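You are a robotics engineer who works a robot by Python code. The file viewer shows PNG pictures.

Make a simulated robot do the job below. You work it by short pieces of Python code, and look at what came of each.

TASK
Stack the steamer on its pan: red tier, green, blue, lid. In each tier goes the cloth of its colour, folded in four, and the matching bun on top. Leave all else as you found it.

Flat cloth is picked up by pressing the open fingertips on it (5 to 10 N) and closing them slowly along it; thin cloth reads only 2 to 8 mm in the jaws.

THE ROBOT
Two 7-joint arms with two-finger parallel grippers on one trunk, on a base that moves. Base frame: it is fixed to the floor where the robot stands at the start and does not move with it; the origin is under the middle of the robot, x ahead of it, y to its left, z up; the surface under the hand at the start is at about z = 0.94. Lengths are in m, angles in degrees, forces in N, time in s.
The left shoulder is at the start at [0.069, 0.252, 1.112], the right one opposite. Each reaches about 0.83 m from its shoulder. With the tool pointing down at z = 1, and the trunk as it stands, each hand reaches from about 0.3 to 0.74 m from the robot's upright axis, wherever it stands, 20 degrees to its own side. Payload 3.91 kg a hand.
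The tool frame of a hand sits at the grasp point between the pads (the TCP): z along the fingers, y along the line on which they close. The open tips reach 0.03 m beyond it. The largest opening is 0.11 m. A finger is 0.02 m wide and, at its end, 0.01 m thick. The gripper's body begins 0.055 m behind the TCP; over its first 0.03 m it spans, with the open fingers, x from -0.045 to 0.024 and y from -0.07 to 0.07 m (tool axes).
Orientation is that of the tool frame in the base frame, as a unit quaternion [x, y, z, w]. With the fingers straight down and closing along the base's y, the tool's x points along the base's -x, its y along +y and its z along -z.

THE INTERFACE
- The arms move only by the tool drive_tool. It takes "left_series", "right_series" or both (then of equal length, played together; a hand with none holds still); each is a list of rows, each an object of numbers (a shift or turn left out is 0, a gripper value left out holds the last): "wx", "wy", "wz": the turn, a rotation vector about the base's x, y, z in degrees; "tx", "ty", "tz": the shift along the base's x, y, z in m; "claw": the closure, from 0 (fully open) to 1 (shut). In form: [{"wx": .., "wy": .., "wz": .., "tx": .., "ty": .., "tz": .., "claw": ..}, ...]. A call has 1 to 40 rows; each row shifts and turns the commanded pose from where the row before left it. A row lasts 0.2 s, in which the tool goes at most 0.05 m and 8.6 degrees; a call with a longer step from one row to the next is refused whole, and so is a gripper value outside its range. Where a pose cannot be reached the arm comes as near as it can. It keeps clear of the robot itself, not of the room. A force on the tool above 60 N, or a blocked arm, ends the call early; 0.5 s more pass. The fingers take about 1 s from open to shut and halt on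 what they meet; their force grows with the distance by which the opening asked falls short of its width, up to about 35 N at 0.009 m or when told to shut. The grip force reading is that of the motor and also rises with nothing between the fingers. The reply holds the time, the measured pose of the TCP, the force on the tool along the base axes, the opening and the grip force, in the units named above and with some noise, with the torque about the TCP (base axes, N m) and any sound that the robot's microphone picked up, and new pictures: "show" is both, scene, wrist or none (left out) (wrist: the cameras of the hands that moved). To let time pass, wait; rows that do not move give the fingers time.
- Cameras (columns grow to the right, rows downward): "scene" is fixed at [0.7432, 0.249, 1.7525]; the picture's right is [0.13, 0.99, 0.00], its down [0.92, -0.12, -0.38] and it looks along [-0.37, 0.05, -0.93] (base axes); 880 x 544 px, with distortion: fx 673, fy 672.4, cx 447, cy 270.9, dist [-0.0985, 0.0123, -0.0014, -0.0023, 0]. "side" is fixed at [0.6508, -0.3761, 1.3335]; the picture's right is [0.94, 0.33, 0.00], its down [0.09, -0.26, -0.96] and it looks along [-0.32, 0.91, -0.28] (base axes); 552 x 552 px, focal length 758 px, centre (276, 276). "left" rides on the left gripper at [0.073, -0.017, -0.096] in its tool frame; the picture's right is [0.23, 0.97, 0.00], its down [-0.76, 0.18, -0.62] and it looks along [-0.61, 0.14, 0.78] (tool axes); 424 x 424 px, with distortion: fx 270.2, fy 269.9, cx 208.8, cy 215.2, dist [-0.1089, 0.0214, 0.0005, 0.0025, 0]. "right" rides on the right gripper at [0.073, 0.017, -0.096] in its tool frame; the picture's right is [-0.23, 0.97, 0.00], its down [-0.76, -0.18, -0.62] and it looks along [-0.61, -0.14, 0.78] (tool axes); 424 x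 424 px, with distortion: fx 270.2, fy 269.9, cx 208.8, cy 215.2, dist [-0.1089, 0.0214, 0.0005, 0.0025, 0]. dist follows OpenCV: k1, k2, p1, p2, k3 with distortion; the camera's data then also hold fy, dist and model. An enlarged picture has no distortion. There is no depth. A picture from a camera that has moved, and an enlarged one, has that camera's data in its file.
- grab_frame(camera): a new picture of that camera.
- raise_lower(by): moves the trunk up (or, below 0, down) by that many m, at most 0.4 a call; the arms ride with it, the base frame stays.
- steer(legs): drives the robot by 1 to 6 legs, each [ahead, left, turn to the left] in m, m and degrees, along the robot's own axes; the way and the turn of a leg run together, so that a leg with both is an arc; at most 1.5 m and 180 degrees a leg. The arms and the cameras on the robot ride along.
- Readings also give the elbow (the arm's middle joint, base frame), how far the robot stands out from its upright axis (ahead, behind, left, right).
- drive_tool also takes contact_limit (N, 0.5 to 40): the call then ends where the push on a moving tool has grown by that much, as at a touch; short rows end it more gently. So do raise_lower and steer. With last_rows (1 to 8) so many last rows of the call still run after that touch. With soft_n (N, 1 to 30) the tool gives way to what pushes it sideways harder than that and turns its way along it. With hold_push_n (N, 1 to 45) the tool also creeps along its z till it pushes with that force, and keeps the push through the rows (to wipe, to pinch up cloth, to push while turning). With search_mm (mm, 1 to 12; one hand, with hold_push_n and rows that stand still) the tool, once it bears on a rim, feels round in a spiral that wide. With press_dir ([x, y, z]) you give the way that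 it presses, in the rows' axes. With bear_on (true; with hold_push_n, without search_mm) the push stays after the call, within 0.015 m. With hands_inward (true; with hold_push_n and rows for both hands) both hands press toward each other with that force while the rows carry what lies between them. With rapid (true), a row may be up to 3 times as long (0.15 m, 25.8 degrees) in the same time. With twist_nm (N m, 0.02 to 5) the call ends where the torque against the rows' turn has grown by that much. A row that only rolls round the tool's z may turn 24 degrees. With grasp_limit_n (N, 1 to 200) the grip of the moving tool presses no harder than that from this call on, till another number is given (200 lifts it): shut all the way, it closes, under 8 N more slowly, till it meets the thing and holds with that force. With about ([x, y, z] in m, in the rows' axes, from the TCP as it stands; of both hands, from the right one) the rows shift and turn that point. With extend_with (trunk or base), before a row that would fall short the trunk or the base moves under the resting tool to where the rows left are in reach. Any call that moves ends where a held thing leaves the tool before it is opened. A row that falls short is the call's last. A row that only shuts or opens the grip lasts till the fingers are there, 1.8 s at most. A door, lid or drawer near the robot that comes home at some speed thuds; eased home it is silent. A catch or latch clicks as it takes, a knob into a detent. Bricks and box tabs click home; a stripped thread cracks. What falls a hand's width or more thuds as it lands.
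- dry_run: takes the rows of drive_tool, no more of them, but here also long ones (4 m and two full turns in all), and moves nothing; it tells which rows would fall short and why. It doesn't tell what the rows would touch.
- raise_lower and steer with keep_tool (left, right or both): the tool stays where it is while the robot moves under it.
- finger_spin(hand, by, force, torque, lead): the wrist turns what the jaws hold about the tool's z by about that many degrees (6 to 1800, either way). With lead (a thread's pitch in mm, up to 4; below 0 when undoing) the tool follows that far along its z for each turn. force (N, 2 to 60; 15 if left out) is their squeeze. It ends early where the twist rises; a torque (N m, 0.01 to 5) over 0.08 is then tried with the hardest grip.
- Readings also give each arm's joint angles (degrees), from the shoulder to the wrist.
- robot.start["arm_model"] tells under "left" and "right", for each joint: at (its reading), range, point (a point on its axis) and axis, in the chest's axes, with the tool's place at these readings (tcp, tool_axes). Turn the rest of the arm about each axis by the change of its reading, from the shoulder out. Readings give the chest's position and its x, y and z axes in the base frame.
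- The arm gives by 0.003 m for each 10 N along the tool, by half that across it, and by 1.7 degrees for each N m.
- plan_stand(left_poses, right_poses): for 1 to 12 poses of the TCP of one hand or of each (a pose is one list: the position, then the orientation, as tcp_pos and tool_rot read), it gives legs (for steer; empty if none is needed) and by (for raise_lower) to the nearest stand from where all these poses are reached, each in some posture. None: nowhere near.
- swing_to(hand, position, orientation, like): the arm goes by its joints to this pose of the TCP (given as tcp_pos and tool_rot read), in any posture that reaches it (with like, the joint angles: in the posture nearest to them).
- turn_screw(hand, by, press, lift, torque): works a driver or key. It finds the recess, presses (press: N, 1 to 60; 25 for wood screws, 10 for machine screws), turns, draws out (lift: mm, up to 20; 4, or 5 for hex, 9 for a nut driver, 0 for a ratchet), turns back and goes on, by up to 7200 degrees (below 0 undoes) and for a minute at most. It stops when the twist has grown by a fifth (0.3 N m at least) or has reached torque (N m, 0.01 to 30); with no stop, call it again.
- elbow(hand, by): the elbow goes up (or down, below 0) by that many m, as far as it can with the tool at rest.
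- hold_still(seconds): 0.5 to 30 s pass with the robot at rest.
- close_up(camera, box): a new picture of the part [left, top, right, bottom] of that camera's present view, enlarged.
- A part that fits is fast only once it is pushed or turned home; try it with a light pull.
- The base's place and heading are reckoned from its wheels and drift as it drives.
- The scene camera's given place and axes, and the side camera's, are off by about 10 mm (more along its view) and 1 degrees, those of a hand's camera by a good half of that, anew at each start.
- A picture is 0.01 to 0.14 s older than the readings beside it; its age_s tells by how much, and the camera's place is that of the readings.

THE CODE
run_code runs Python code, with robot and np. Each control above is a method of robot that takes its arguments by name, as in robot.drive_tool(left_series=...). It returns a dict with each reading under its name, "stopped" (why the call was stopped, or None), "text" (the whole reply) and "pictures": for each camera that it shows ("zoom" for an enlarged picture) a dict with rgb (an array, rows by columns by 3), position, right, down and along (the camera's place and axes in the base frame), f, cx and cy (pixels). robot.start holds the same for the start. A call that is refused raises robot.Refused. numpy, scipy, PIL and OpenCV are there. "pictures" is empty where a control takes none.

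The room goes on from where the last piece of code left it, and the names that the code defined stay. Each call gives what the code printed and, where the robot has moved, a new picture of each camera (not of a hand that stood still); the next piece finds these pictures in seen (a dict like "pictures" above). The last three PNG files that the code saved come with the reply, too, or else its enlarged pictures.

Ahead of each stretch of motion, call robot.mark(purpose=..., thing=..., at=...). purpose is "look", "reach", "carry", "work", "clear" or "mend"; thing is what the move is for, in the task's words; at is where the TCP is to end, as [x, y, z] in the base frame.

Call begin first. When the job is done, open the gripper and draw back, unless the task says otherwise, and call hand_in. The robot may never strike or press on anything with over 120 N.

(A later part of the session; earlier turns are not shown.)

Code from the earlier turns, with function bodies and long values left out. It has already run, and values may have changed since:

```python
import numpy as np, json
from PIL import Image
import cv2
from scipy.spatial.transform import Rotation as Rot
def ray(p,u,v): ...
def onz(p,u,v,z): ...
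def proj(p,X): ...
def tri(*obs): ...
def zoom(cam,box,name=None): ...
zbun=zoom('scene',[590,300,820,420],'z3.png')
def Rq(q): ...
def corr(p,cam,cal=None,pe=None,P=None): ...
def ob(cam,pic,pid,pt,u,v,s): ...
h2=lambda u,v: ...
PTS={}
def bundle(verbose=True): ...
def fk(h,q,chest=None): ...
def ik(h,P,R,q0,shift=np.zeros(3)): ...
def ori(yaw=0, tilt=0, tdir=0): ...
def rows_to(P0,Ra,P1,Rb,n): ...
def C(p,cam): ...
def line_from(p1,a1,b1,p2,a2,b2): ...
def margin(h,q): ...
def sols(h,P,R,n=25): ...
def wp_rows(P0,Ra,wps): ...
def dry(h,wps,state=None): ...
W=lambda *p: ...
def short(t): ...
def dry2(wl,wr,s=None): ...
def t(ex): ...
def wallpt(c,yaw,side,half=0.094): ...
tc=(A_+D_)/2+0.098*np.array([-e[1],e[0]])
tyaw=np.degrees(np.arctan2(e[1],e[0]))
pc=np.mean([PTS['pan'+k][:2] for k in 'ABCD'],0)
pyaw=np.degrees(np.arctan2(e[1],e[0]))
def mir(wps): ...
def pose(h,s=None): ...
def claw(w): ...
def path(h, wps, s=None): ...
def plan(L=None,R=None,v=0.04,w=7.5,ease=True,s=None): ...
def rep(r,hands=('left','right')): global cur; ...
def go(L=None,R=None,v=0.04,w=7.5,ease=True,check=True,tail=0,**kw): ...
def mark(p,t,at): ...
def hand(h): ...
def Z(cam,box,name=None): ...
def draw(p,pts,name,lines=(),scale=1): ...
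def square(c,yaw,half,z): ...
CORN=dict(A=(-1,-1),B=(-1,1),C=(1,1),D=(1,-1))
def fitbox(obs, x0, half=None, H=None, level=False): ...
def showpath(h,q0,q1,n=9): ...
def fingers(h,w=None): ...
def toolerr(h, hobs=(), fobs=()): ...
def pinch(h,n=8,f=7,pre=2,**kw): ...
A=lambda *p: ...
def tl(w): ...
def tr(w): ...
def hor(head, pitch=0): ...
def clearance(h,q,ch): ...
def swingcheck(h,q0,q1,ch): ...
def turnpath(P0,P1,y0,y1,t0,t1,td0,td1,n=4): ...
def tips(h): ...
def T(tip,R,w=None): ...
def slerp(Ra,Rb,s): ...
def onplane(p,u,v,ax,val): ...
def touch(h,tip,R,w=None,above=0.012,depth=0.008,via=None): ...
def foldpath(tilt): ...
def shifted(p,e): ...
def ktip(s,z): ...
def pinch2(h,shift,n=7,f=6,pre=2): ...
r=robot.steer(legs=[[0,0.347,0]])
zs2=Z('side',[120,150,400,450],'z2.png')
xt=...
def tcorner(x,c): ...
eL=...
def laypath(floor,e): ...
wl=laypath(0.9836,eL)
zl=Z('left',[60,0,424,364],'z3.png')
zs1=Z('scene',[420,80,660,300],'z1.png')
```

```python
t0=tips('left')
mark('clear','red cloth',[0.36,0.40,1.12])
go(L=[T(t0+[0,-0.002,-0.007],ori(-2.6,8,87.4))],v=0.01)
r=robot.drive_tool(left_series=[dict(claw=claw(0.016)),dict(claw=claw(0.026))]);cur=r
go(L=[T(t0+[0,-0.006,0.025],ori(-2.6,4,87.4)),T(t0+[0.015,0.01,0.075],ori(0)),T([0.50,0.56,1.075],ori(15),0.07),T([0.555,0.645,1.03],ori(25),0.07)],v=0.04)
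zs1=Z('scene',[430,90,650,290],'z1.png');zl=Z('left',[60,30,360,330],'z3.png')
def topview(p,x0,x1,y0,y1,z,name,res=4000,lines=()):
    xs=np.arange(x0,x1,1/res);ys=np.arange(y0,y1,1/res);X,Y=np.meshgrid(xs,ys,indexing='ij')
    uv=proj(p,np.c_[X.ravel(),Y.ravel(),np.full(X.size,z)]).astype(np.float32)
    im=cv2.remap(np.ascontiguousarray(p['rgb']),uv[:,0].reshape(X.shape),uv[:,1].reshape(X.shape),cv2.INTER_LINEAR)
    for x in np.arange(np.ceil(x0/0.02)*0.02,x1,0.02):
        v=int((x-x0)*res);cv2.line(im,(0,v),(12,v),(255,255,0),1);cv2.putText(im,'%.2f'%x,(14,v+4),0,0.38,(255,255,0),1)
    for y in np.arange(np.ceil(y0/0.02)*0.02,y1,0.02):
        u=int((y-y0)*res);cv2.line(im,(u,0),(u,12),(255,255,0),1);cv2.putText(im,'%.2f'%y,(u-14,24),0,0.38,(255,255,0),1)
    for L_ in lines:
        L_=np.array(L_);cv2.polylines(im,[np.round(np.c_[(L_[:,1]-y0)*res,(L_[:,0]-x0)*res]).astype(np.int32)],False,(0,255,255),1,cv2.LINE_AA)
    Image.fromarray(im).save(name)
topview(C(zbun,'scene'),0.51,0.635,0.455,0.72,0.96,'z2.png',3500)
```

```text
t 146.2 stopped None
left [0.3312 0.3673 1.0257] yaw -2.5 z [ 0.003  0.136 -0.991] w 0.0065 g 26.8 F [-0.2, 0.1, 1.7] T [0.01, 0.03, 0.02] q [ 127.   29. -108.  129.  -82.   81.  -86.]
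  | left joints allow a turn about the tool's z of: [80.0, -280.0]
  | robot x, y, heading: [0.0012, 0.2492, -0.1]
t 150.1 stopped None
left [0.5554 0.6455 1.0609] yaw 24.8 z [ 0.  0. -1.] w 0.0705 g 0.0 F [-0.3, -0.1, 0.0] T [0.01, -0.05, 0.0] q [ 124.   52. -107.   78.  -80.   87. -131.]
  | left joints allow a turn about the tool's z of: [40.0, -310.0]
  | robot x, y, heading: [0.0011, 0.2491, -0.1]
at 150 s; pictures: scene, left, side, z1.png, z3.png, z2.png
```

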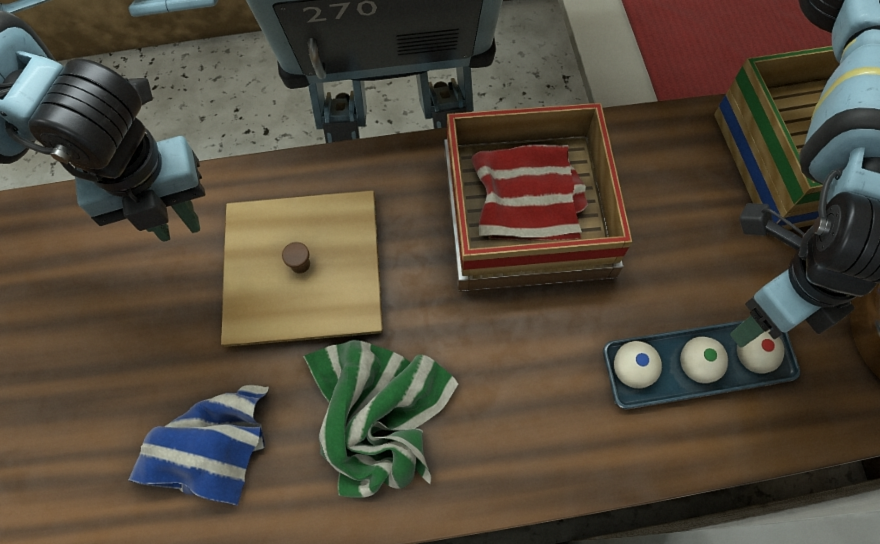

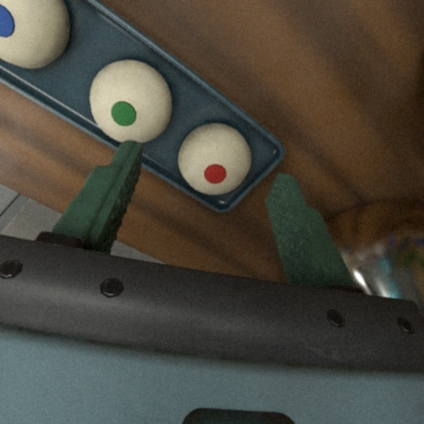

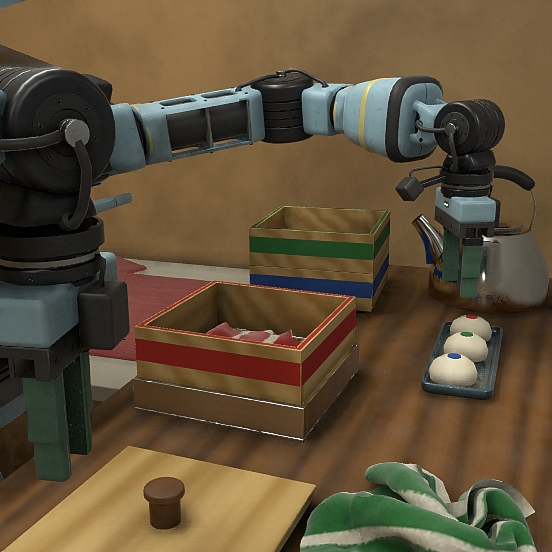

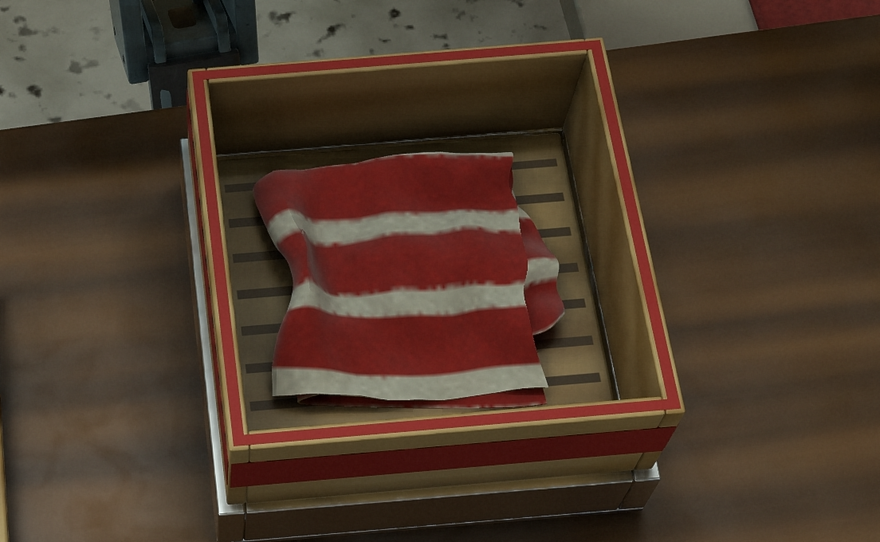

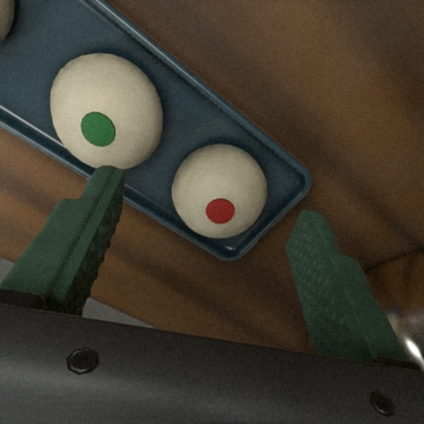

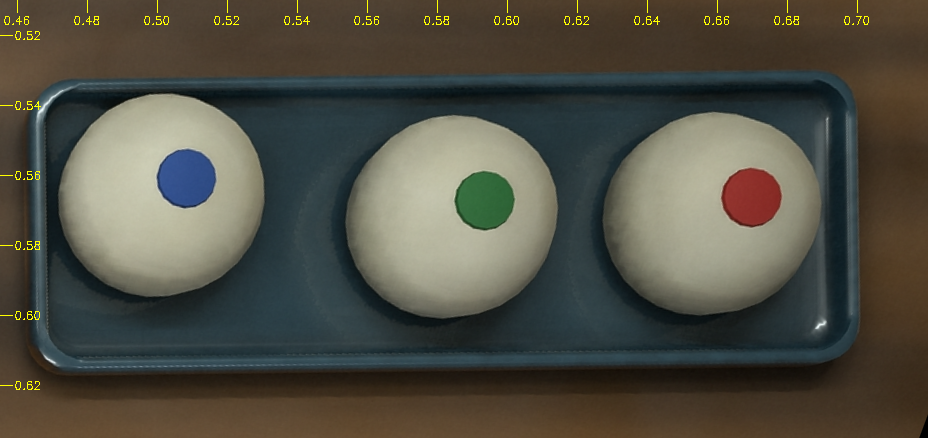

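```python
zs2=Z('side',[400,200,552,410],'z2.png')
w=cur['left_gripper_width']
eL=toolerr('left',[(zl,PTS['bunR'],220,211),(zl,PTS['bunG'],98,129)],[])
print(onz(zl,220,211,0.9825),onz(zl,98,129,0.9825),onz(zl,220,191,0.962))
draw(zs2,[],'z2.png',fingers('left'))
```

```text
e [-0.0031 -0.0087 -0.0012] res mm [-0.3  0.4  0.2 -0.3]
[0.5745 0.6667 0.9825] [0.5762 0.592  0.9825] [0.5728 0.6657 0.962 ]
at 150 s; pictures: z2.png
```

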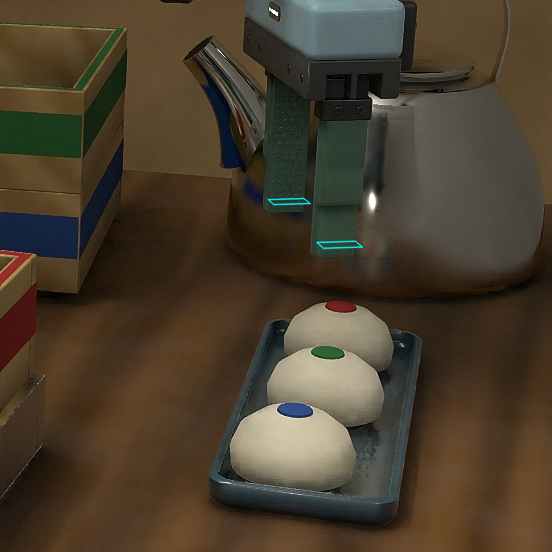

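```python
bt=np.array([0.574,0.6655,0.955])
mark('reach','red bun',bt+[0,0,0.03])
go(L=[T(bt+[-0.003,-0.003,0.05],ori(39),0.066),T(bt+[0,0,0.025],ori(42))],v=0.02)
zl1=Z('left',[60,30,360,330],'z1.png')
go(L=[T(bt,ori(42))],v=0.006,contact_limit=2.5,check=False,ease=False)
zl=Z('left',[60,30,360,330],'z3.png');zs2=Z('side',[400,250,552,410],'z2.png')
```

```text
t 151.5 stopped None
left [0.5735 0.6646 1.0094] yaw 42.1 z [ 0.002  0.005 -1.   ] w 0.0664 g 0.0 F [-0.1, 0.1, -0.1] T [-0.02, -0.01, 0.0] q [ 118.   50. -108.   71.  -81.   82. -118.]
  | left joints allow a turn about the tool's z of: [50.0, -290.0]
  | robot x, y, heading: [0.0011, 0.2491, -0.1]
t 153.0 stopped None
left [0.5742 0.666  0.9851] yaw 42.1 z [ 0.003 -0.007 -1.   ] w 0.0664 g 0.0 F [0.0, -0.1, 0.2] T [0.02, -0.01, 0.0] q [ 116.   49. -110.   70.  -80.   78. -119.]
  | left joints allow a turn about the tool's z of: [50.0, -290.0]
  | robot x, y, heading: [0.0012, 0.2491, -0.1]
at 153 s; pictures: scene, left, side, z1.png, z3.png, z2.png
```

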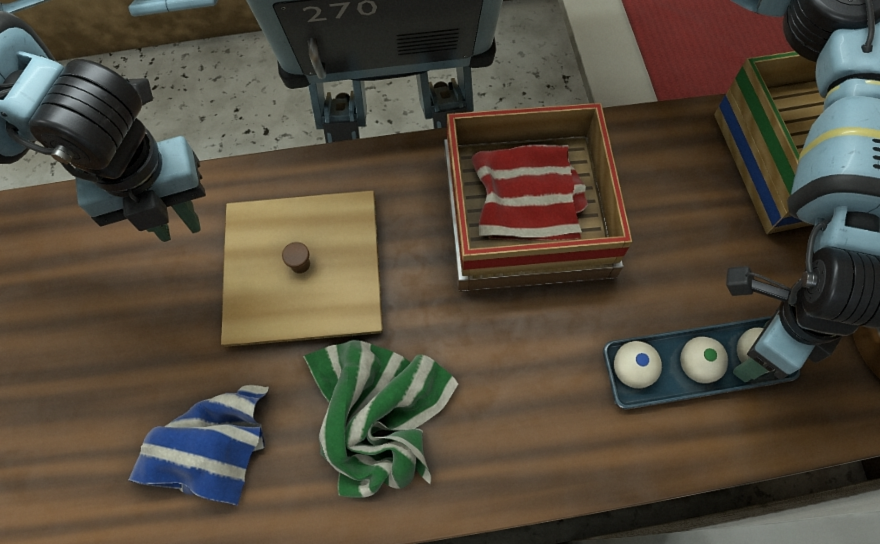

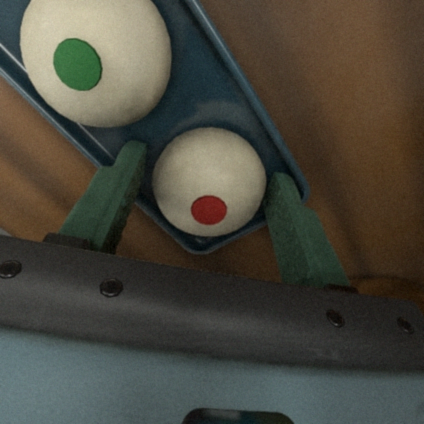

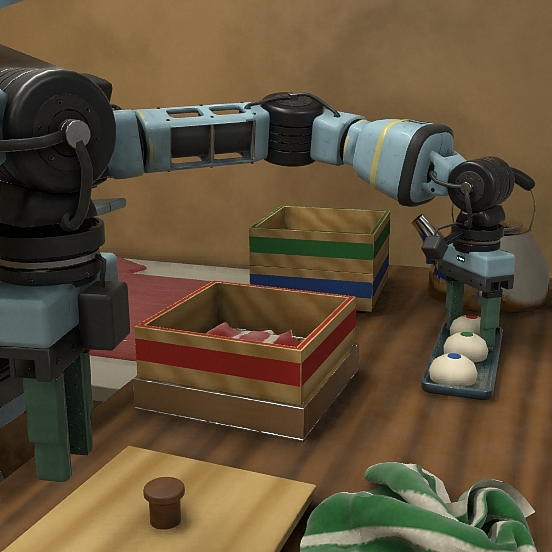

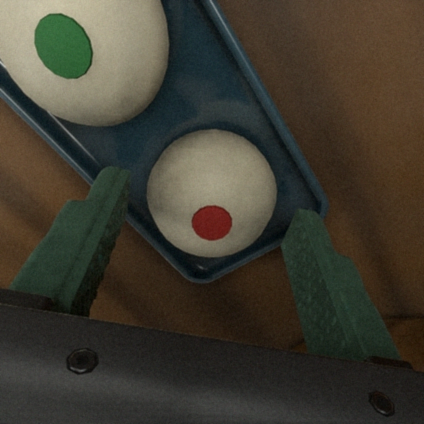

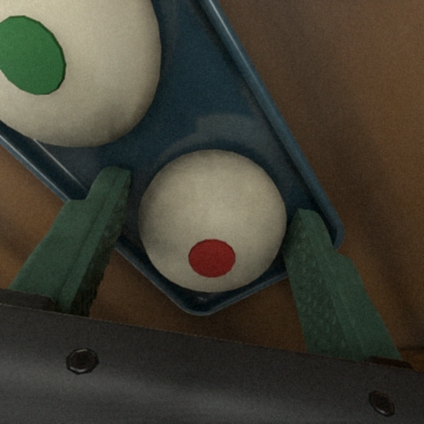

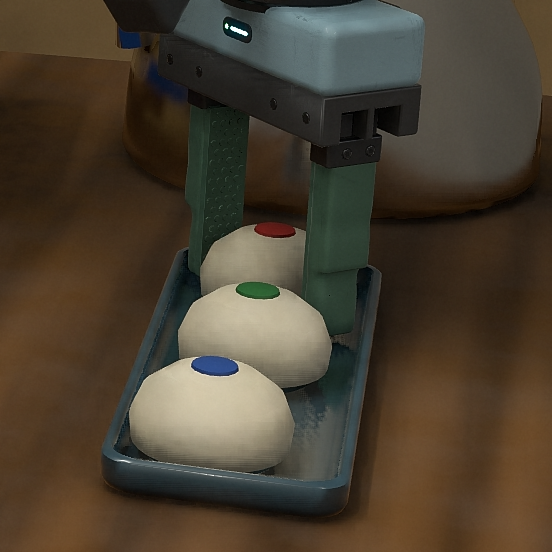

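```python
r=robot.drive_tool(left_series=[dict(claw=1.0)],grasp_limit_n=4);rep(r,['left'])
mark('carry','red bun',[0.34,0.415,1.03])
go(L=[T(bt+[0,0,0.035],ori(42)),T([0.50,0.57,1.075],ori(35)),T([0.37,0.435,1.08],ori(25)),T([0.340,0.414,1.035],ori(20))],v=0.032)
zs1=Z('scene',[430,90,650,290],'z1.png');zl=Z('left',[60,30,360,330],'z3.png')
```

```text
t 154.1 stopped None
left [0.5742 0.6658 0.9852] yaw 42.1 z [ 0.003 -0.007 -1.   ] w 0.0551 g 3.5 F [0.1, -0.1, 0.1] T [0.01, -0.01, 0.0] q [ 116.   49. -110.   70.  -80.   78. -119.]
  | left joints allow a turn about the tool's z of: [50.0, -290.0]
  | robot x, y, heading: [0.0012, 0.2491, -0.1]
t 157.5 stopped None
left [0.3396 0.4139 1.0643] yaw 20.0 z [ 0.002  0.    -1.   ] w 0.0513 g 2.8 F [-0.1, 0.0, -0.2] T [0.0, -0.02, 0.0] q [ 130.   44. -104.  132.  -78.   81.  -75.]
  | left joints allow a turn about the tool's z of: [100.0, -260.0]
  | robot x, y, heading: [0.0012, 0.2492, -0.1]
at 158 s; pictures: scene, left, side, z1.png, z3.png
```

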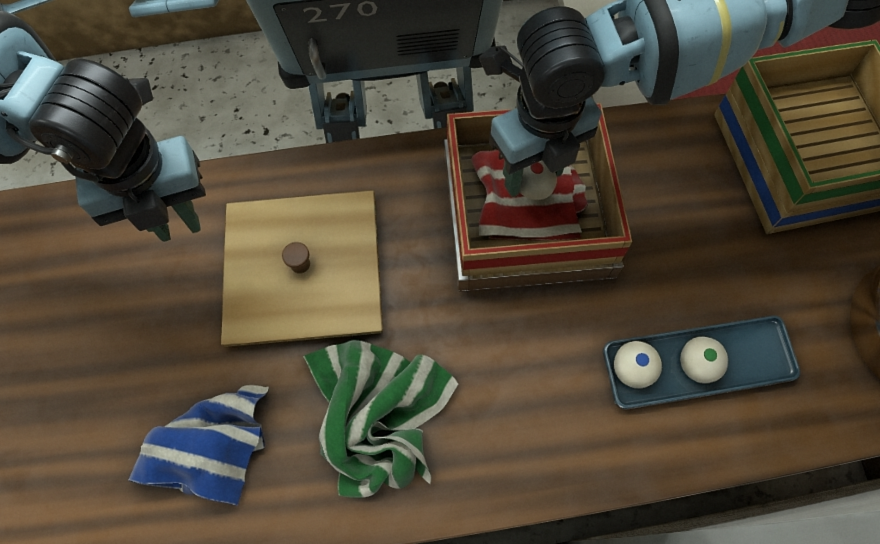

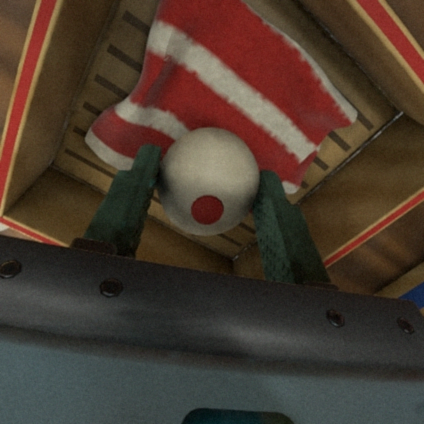

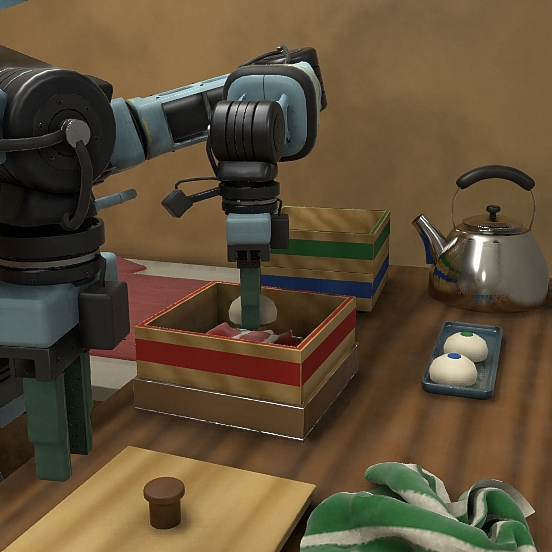

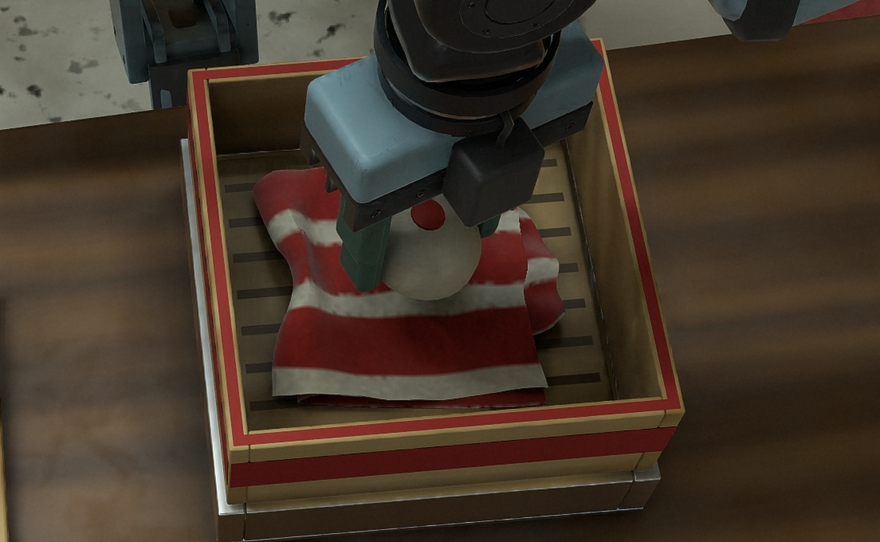

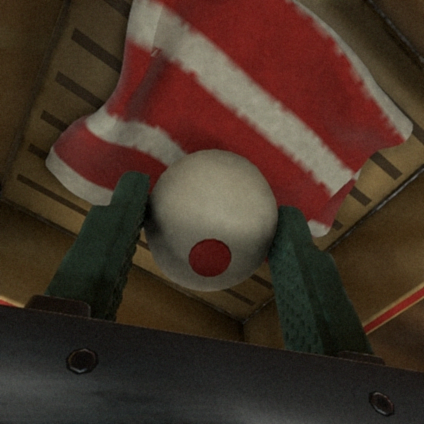

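```python
go(L=[T([0.341,0.413,1.015],ori(20)),T([0.341,0.413,0.996],ori(20))],v=0.006,contact_limit=2,check=False,ease=False)
t0=tips('left');print(t0)
mark('clear','red bun',[0.345,0.43,1.11])
r=robot.drive_tool(left_series=[dict(claw=claw(0.060)),dict(tz=0.002,claw=claw(0.068))]);cur=r
go(L=[T(t0+[0,0,0.05],ori(20)),T([0.345,0.47,1.10],ori(15))],v=0.03)
zs1=Z('scene',[430,90,650,290],'z1.png');zs2=Z('side',[120,190,400,450],'z2.png')
```

```text
t 159.5 stopped None
left [0.3413 0.4131 1.0261] yaw 19.6 z [ 0.002  0.002 -1.   ] w 0.0513 g 3.3 F [-0.2, 0.0, -0.2] T [0.0, -0.03, 0.01] q [ 126.   43. -108.  132.  -84.   78.  -74.]
  | left joints allow a turn about the tool's z of: [100.0, -260.0]
  | robot x, y, heading: [0.0012, 0.2491, -0.1]
[0.3413 0.4132 0.9961]
t 162.0 stopped None
left [0.3452 0.4707 1.1308] yaw 15.2 z [-0.004 -0.003 -1.   ] w 0.0686 g 0.0 F [-0.2, -0.1, -0.1] T [0.01, -0.03, 0.0] q [136.  55. -99. 130. -69.  90. -91.]
  | left joints allow a turn about the tool's z of: [80.0, -270.0]
  | robot x, y, heading: [0.0012, 0.2491, -0.1]
at 162 s; pictures: scene, left, side, z1.png, z2.png
```

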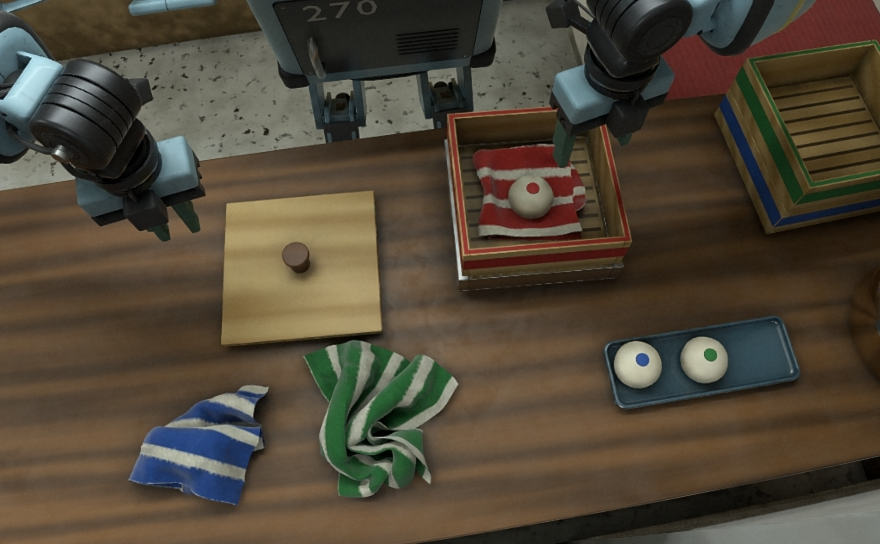

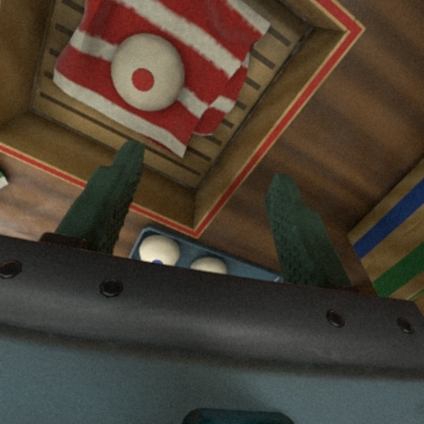

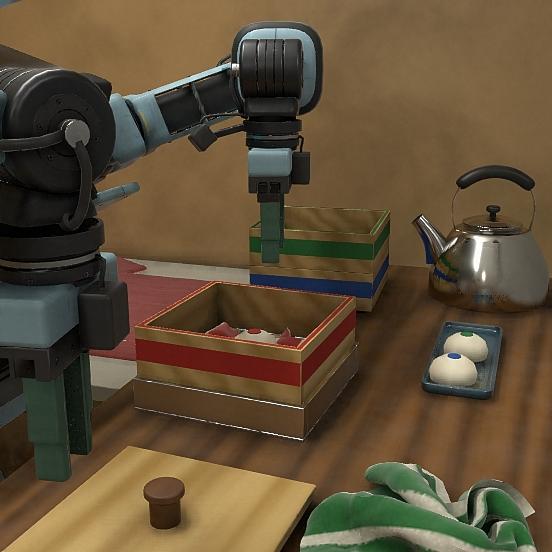

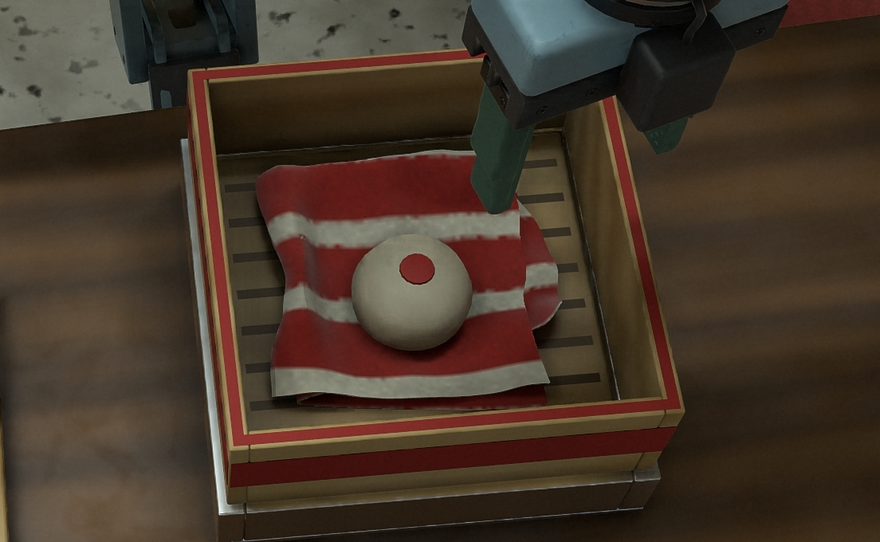

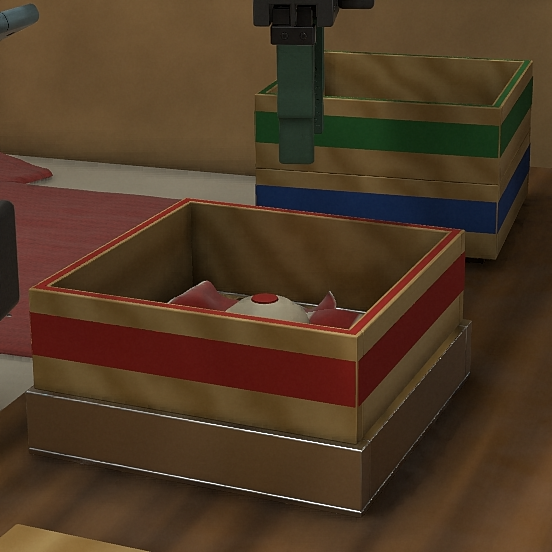

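```python
zl=Z('left',[40,0,290,200],'z1.png');zs3=Z('side',[200,300,310,360],'z2.png')
print('bun top',tri((zs1,417,269),(zs2,264,298)))
gz=1.0745
def tierpath(side,hy,top,seat):
    g=wallpt(tc,tyaw,side,0.093);p=wallpt(pc,pyaw,side,0.093);hi=max(top,seat)+0.03
    return [([g[0],g[1]-0.04,top+0.055],ori(tyaw+hy)),([*g,top+0.045],ori(tyaw+hy)),([*g,top],ori(tyaw+hy)),([*g,top+0.025],ori(tyaw+hy)),([(g[0]+p[0])/2,g[1]-0.1,hi],ori(hy)),([*p,seat+0.03],ori(pyaw+hy)),([*p,seat],ori(pyaw+hy)),([*p,seat+0.06],ori(pyaw+hy))]
for side,hy in ((0,90),(-90,0)):
    print(side,short(dry('left',tierpath(side,hy,1.070,1.099))),'|',short(dry('left',tierpath(side,hy,1.009,1.161))))
```

```text
bun top (array([0.3429, 0.4066, 1.0195]), [0.00037849741874138824, 0.0003784974187413636])
0 ok | ok
-90 ok | ok
at 162 s; pictures: scene, side, z1.png, z2.png
```

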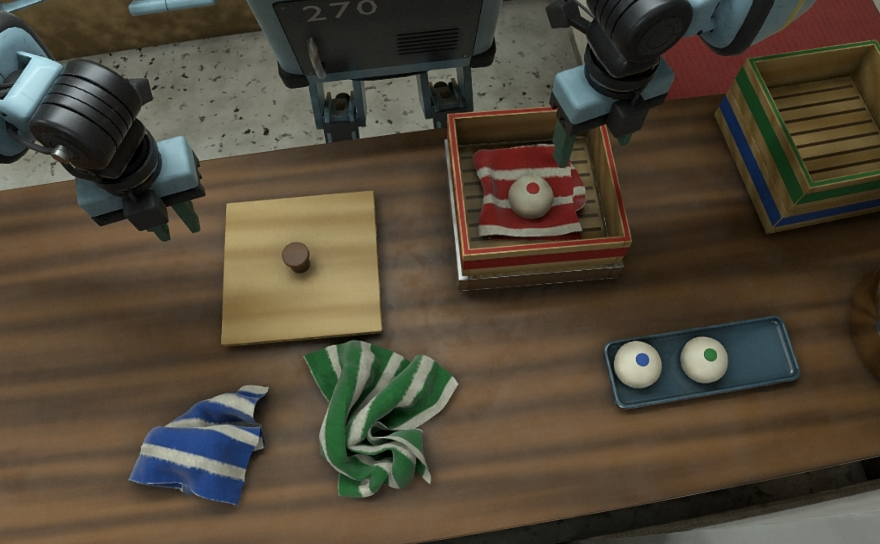

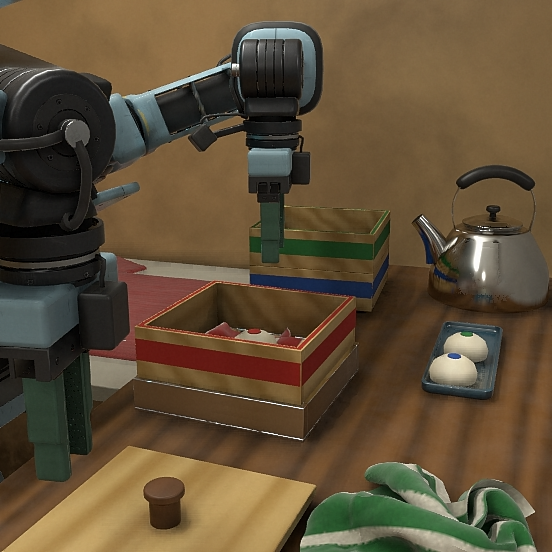

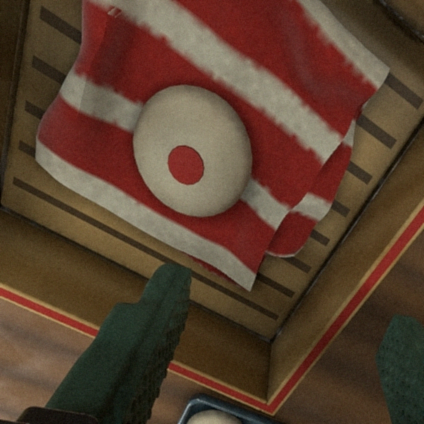

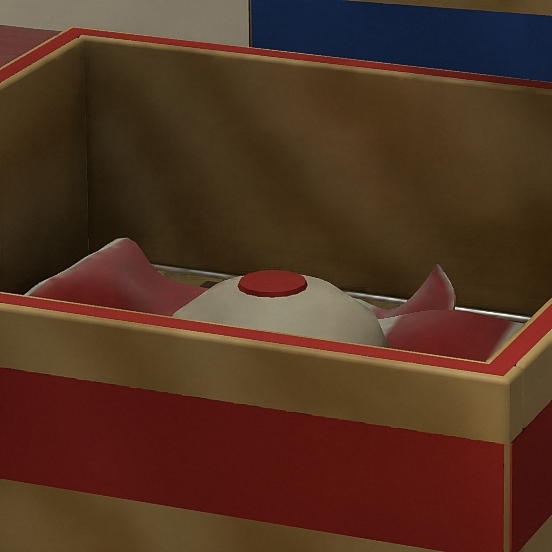

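```python
G=np.array([0.405,0.826,1.072])
mark('reach','green tier',G)
go(L=[([0.385,0.68,1.15],ori(55),0.04),(G+[0,-0.01,0.065],ori(tyaw+88)),(G+[0,0,0.05],ori(tyaw+90))],v=0.04)
hl=hand('left');draw(hl,[],'z1.png',[square(tc,tyaw,0.098,1.0745),square(tc,tyaw,0.088,1.0745)],2)
zs2=Z('side',[320,130,450,290]);draw(zs2,[],'z2.png',fingers('left')+[square(tc,tyaw,0.098,1.0745)]);print(cur['left_elbow'])
```

```text
t 164.8 stopped None
left [0.4047 0.8259 1.1214] yaw 94.6 z [-0.004  0.004 -1.   ] w 0.0405 g 0.0 F [-0.1, -0.1, 0.1] T [0.01, -0.01, 0.0] q [ 138.   83. -106.   90.  -87.  104.  -79.]
  | left joints allow a turn about the tool's z of: [90.0, -250.0]
  | robot x, y, heading: [0.0012, 0.2491, -0.1]
[0.1059, 0.83, 1.238]
at 165 s; pictures: scene, left, side, z1.png, z2.png
```

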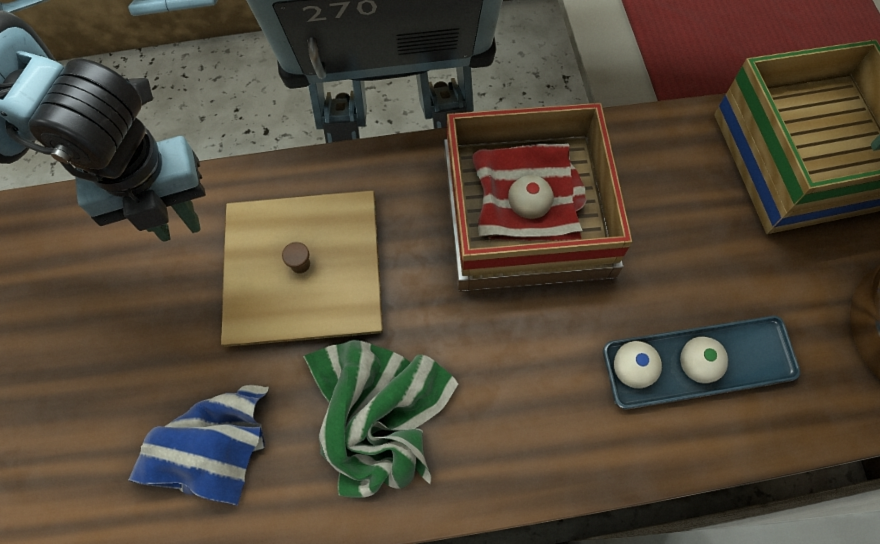

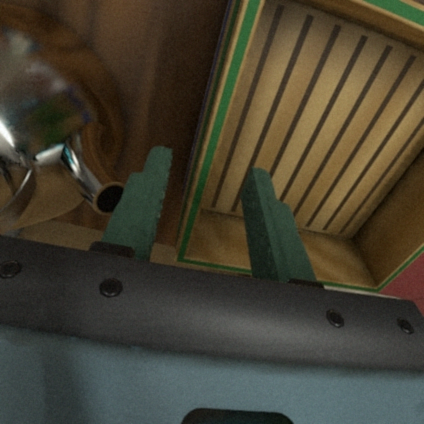

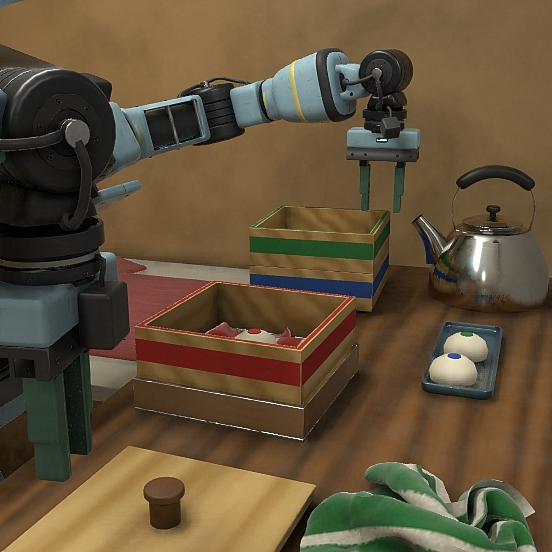

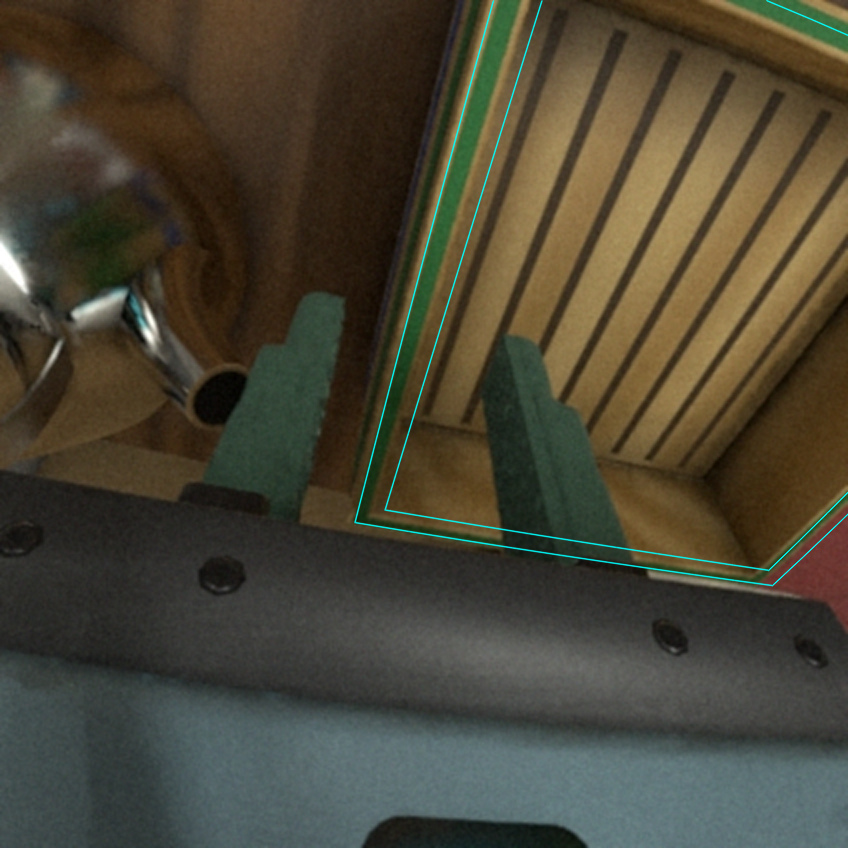

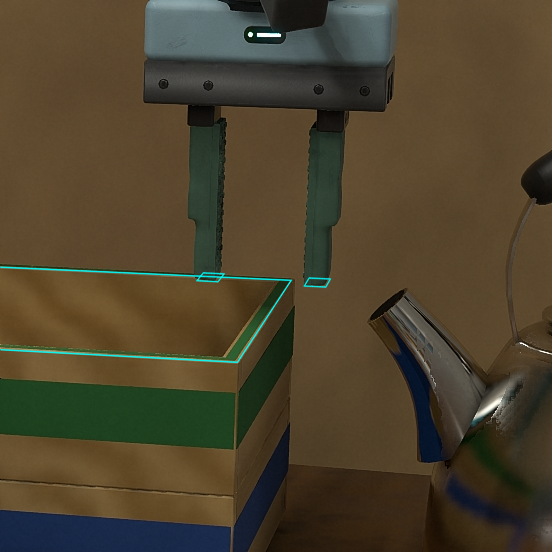

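```python
G=np.array([0.4056,0.823,1.071]);Rt_=ori(tyaw+89.6)
go(L=[(G,Rt_,0.035)],v=0.025)
r=robot.drive_tool(left_series=[dict(claw=1.0)],grasp_limit_n=200);rep(r,['left'])
pp=wallpt(pc,pyaw,0,0.093)+[0.0,0.006]
mark('carry','green tier',[pp[0],pp[1],1.10])
go(L=[(G+[0,0,0.035],Rt_),([0.42,0.68,1.135],ori(92)),([pp[0],pp[1]+0.04,1.138],ori(pyaw+90,0.7,180)),([pp[0],pp[1],1.128],ori(pyaw+90,0.7,180))],v=0.035,tail=2)
zq1=Z('scene',[430,60,670,300],'z1.png');zq2=Z('side',[120,180,380,440],'z2.png')
```

```text
t 165.9 stopped None
left [0.4051 0.8225 1.0712] yaw 94.0 z [ 0.003 -0.006 -1.   ] w 0.0343 g 0.1 F [0.0, 0.0, 0.3] T [0.0, 0.0, 0.01] q [ 132.   85. -108.   92.  -87.   96.  -79.]
  | left joints allow a turn about the tool's z of: [90.0, -250.0]
  | robot x, y, heading: [0.0012, 0.2491, -0.1]
t 166.7 stopped None
left [0.4051 0.8225 1.0712] yaw 94.1 z [ 0.003 -0.006 -1.   ] w 0.0089 g 34.5 F [0.1, -0.1, 0.1] T [-0.01, 0.02, 0.03] q [ 132.   85. -108.   92.  -87.   96.  -79.]
  | left joints allow a turn about the tool's z of: [90.0, -250.0]
  | robot x, y, heading: [0.0012, 0.2491, -0.1]
t 170.2 stopped None
left [0.4338 0.4102 1.1279] yaw 87.2 z [-0.011  0.006 -1.   ] w 0.0089 g 35.0 F [-0.2, 0.1, -3.2] T [-0.04, -0.29, 0.0] q [ 133.   38. -102.  109.  -70.   88.  -24.]
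  | left joints allow a turn about the tool's z of: [150.0, -220.0]
  | robot x, y, heading: [0.0012, 0.2491, -0.1]
at 170 s; pictures: scene, left, side, z1.png, z2.png
```

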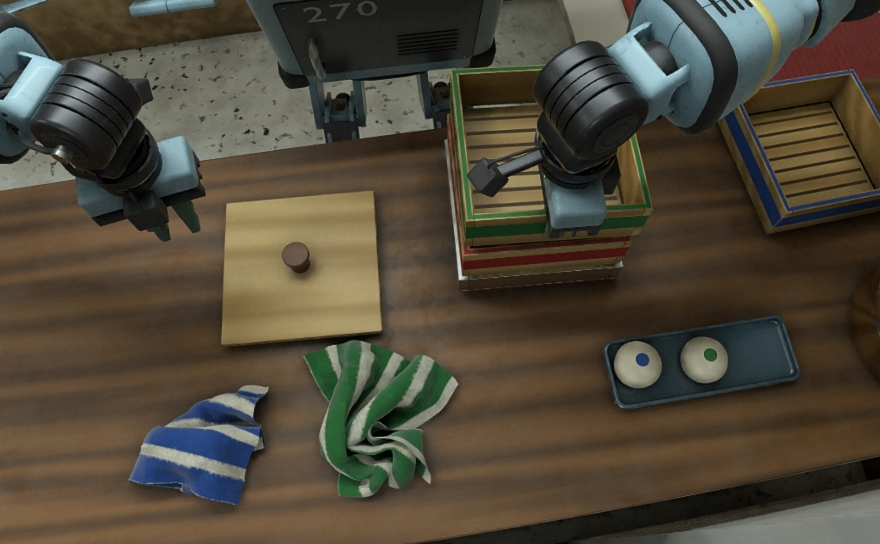

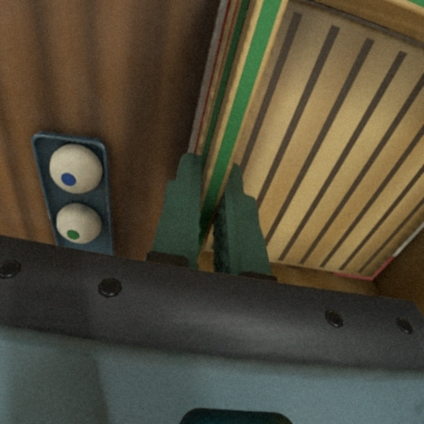

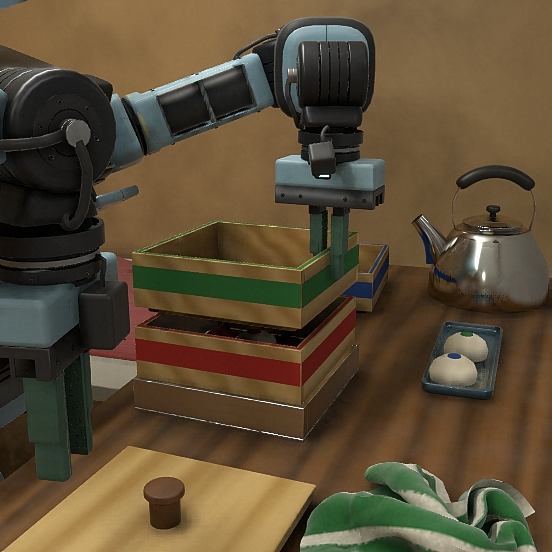

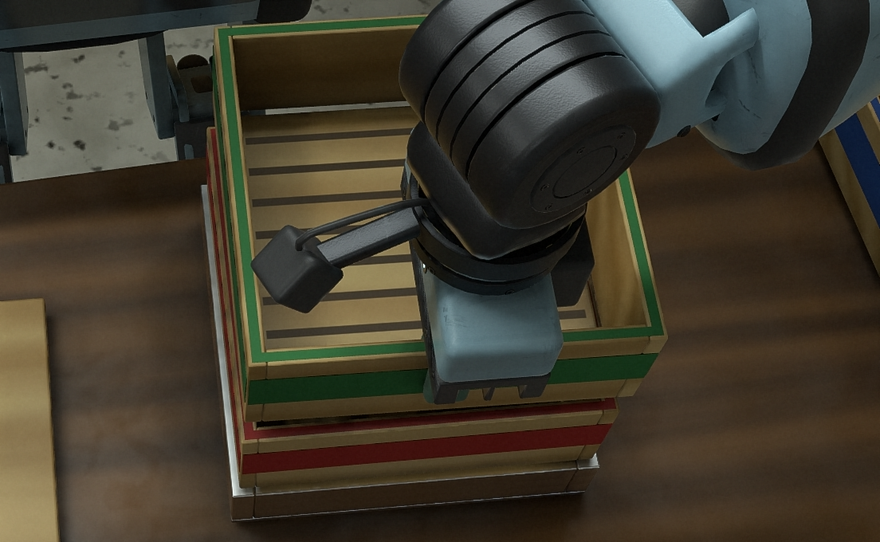

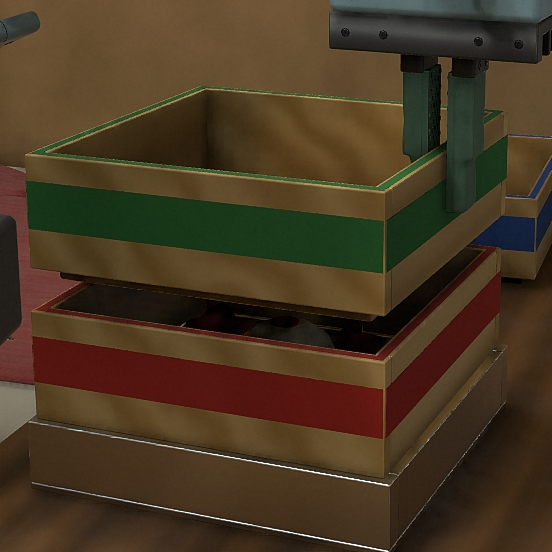

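```python
xg=fitbox([(zq1,'A',1,214,27),(zq1,'D',1,248,366),(zq1,'C',1,667,334),(zq1,'D',0,247,422),(zq1,'C',0,633,395),(zq2,'A',1,25,153),(zq2,'B',1,205,86),(zq2,'D',1,385,191),(zq2,'C',1,504,111),(zq2,'D',0,386,316),(zq2,'A',0,31,267),(zq2,'C',0,504,214)],[.34,.41,1.13,0,0,-2.6,.098,.06])
xr=fitbox([(zq1,'A',1,206,128),(zq1,'D',1,242,442),(zq1,'D',0,241,490),(zq1,'C',0,592,458),(zq2,'A',1,31,310),(zq2,'D',1,385,361),(zq2,'C',1,502,248),(zq2,'D',0,386,477),(zq2,'A',0,37,417)],[.34,.41,1.04,0,0,-2.6,.098,.06])
print(xt)
```

```text
fit [ 0.3394  0.4111  1.1271 -0.4495 -0.049  -3.1087  0.0979  0.0613] rms 1.35
fit [ 0.3395  0.4085  1.0443 -0.0962  0.0484 -2.427   0.0984  0.0604] rms 0.82
[ 0.3397  0.4078  1.0447 -0.0058 -0.0838 -2.5072  0.098   0.0618]
at 170 s; pictures: none, as the robot has not moved
```

```python
P,R=pose('left')
R2=Rot.from_euler('xyz',[0.4,0,0.63],degrees=True).as_matrix()@R
go(L=[(P+[0.0002,-0.002,-0.007],R2),(P+[0.0002,-0.002,-0.027],R2)],v=0.005,contact_limit=5,ease=False)
zq2=Z('side',[120,180,380,440],'z2.png')
```

```text
t 172.2 stopped stopped in row 6 (left hand): the force on the tool changed by as much as was asked; the commanded pose now lies on the row's line, as far along as the tool got
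left [0.4346 0.4084 1.1059] yaw 87.9 z [-0.01   0.013 -1.   ] w 0.0089 g 35.2 F [-0.1, 0.0, -3.3] T [-0.04, -0.34, 0.01] q [ 132.   38. -104.  110.  -72.   85.  -23.]
  | left joints allow a turn about the tool's z of: [150.0, -210.0]
  | robot x, y, heading: [0.0012, 0.2491, -0.1]
  | stopped in row 6 (left hand): the force on the tool changed by as much as was asked; the commanded pose now lies on the row's line, as far along as the tool got
at 172 s; pictures: scene, left, side, z2.png
```

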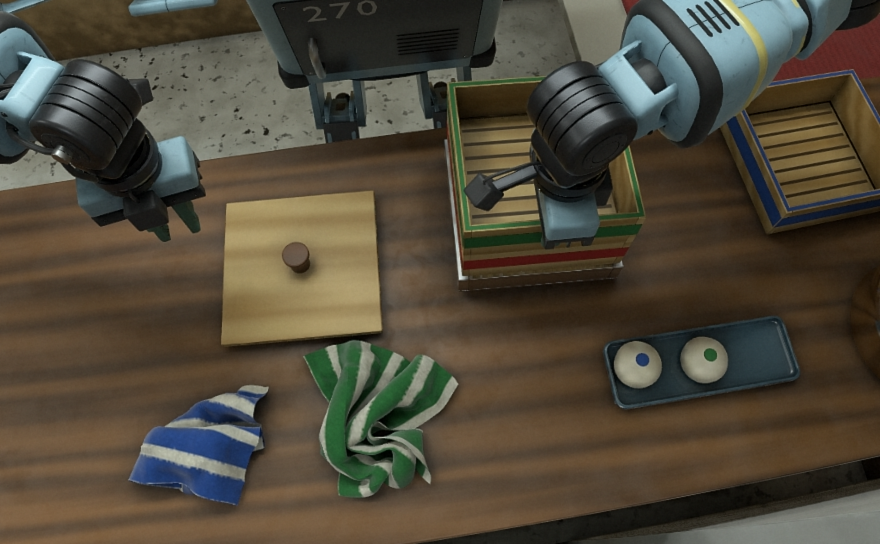

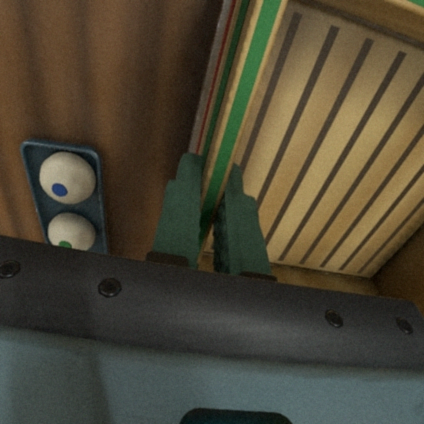

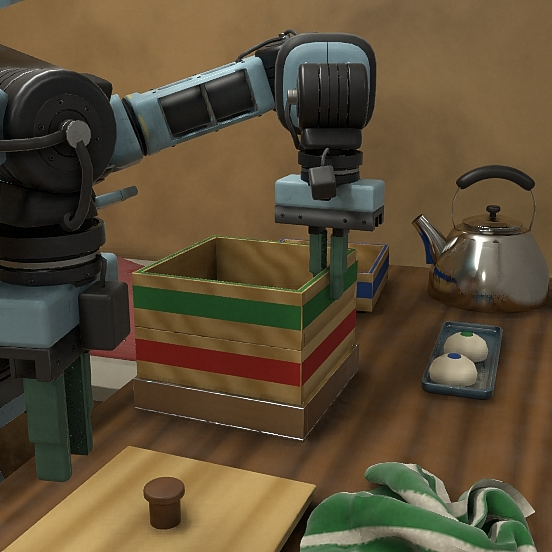

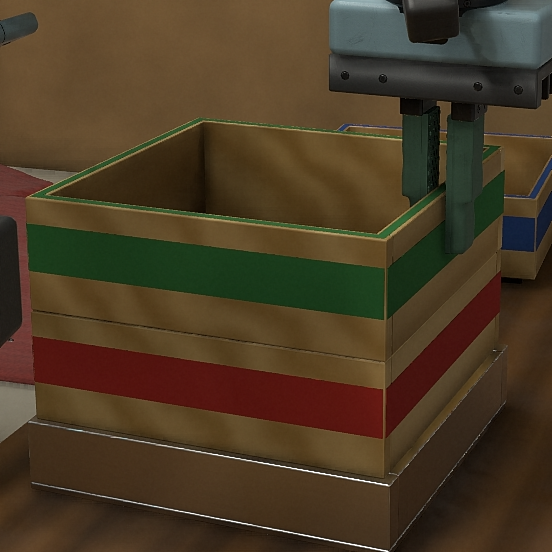

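```python
zg1=Z('scene',[292,325,392,405],'z1.png');zg2_=Z('scene',[385,340,475,430],'z2.png');zg3=Z('side',[290,450,470,552],'z3.png')
```

```text
at 172 s; pictures: z1.png, z2.png, z3.png
```

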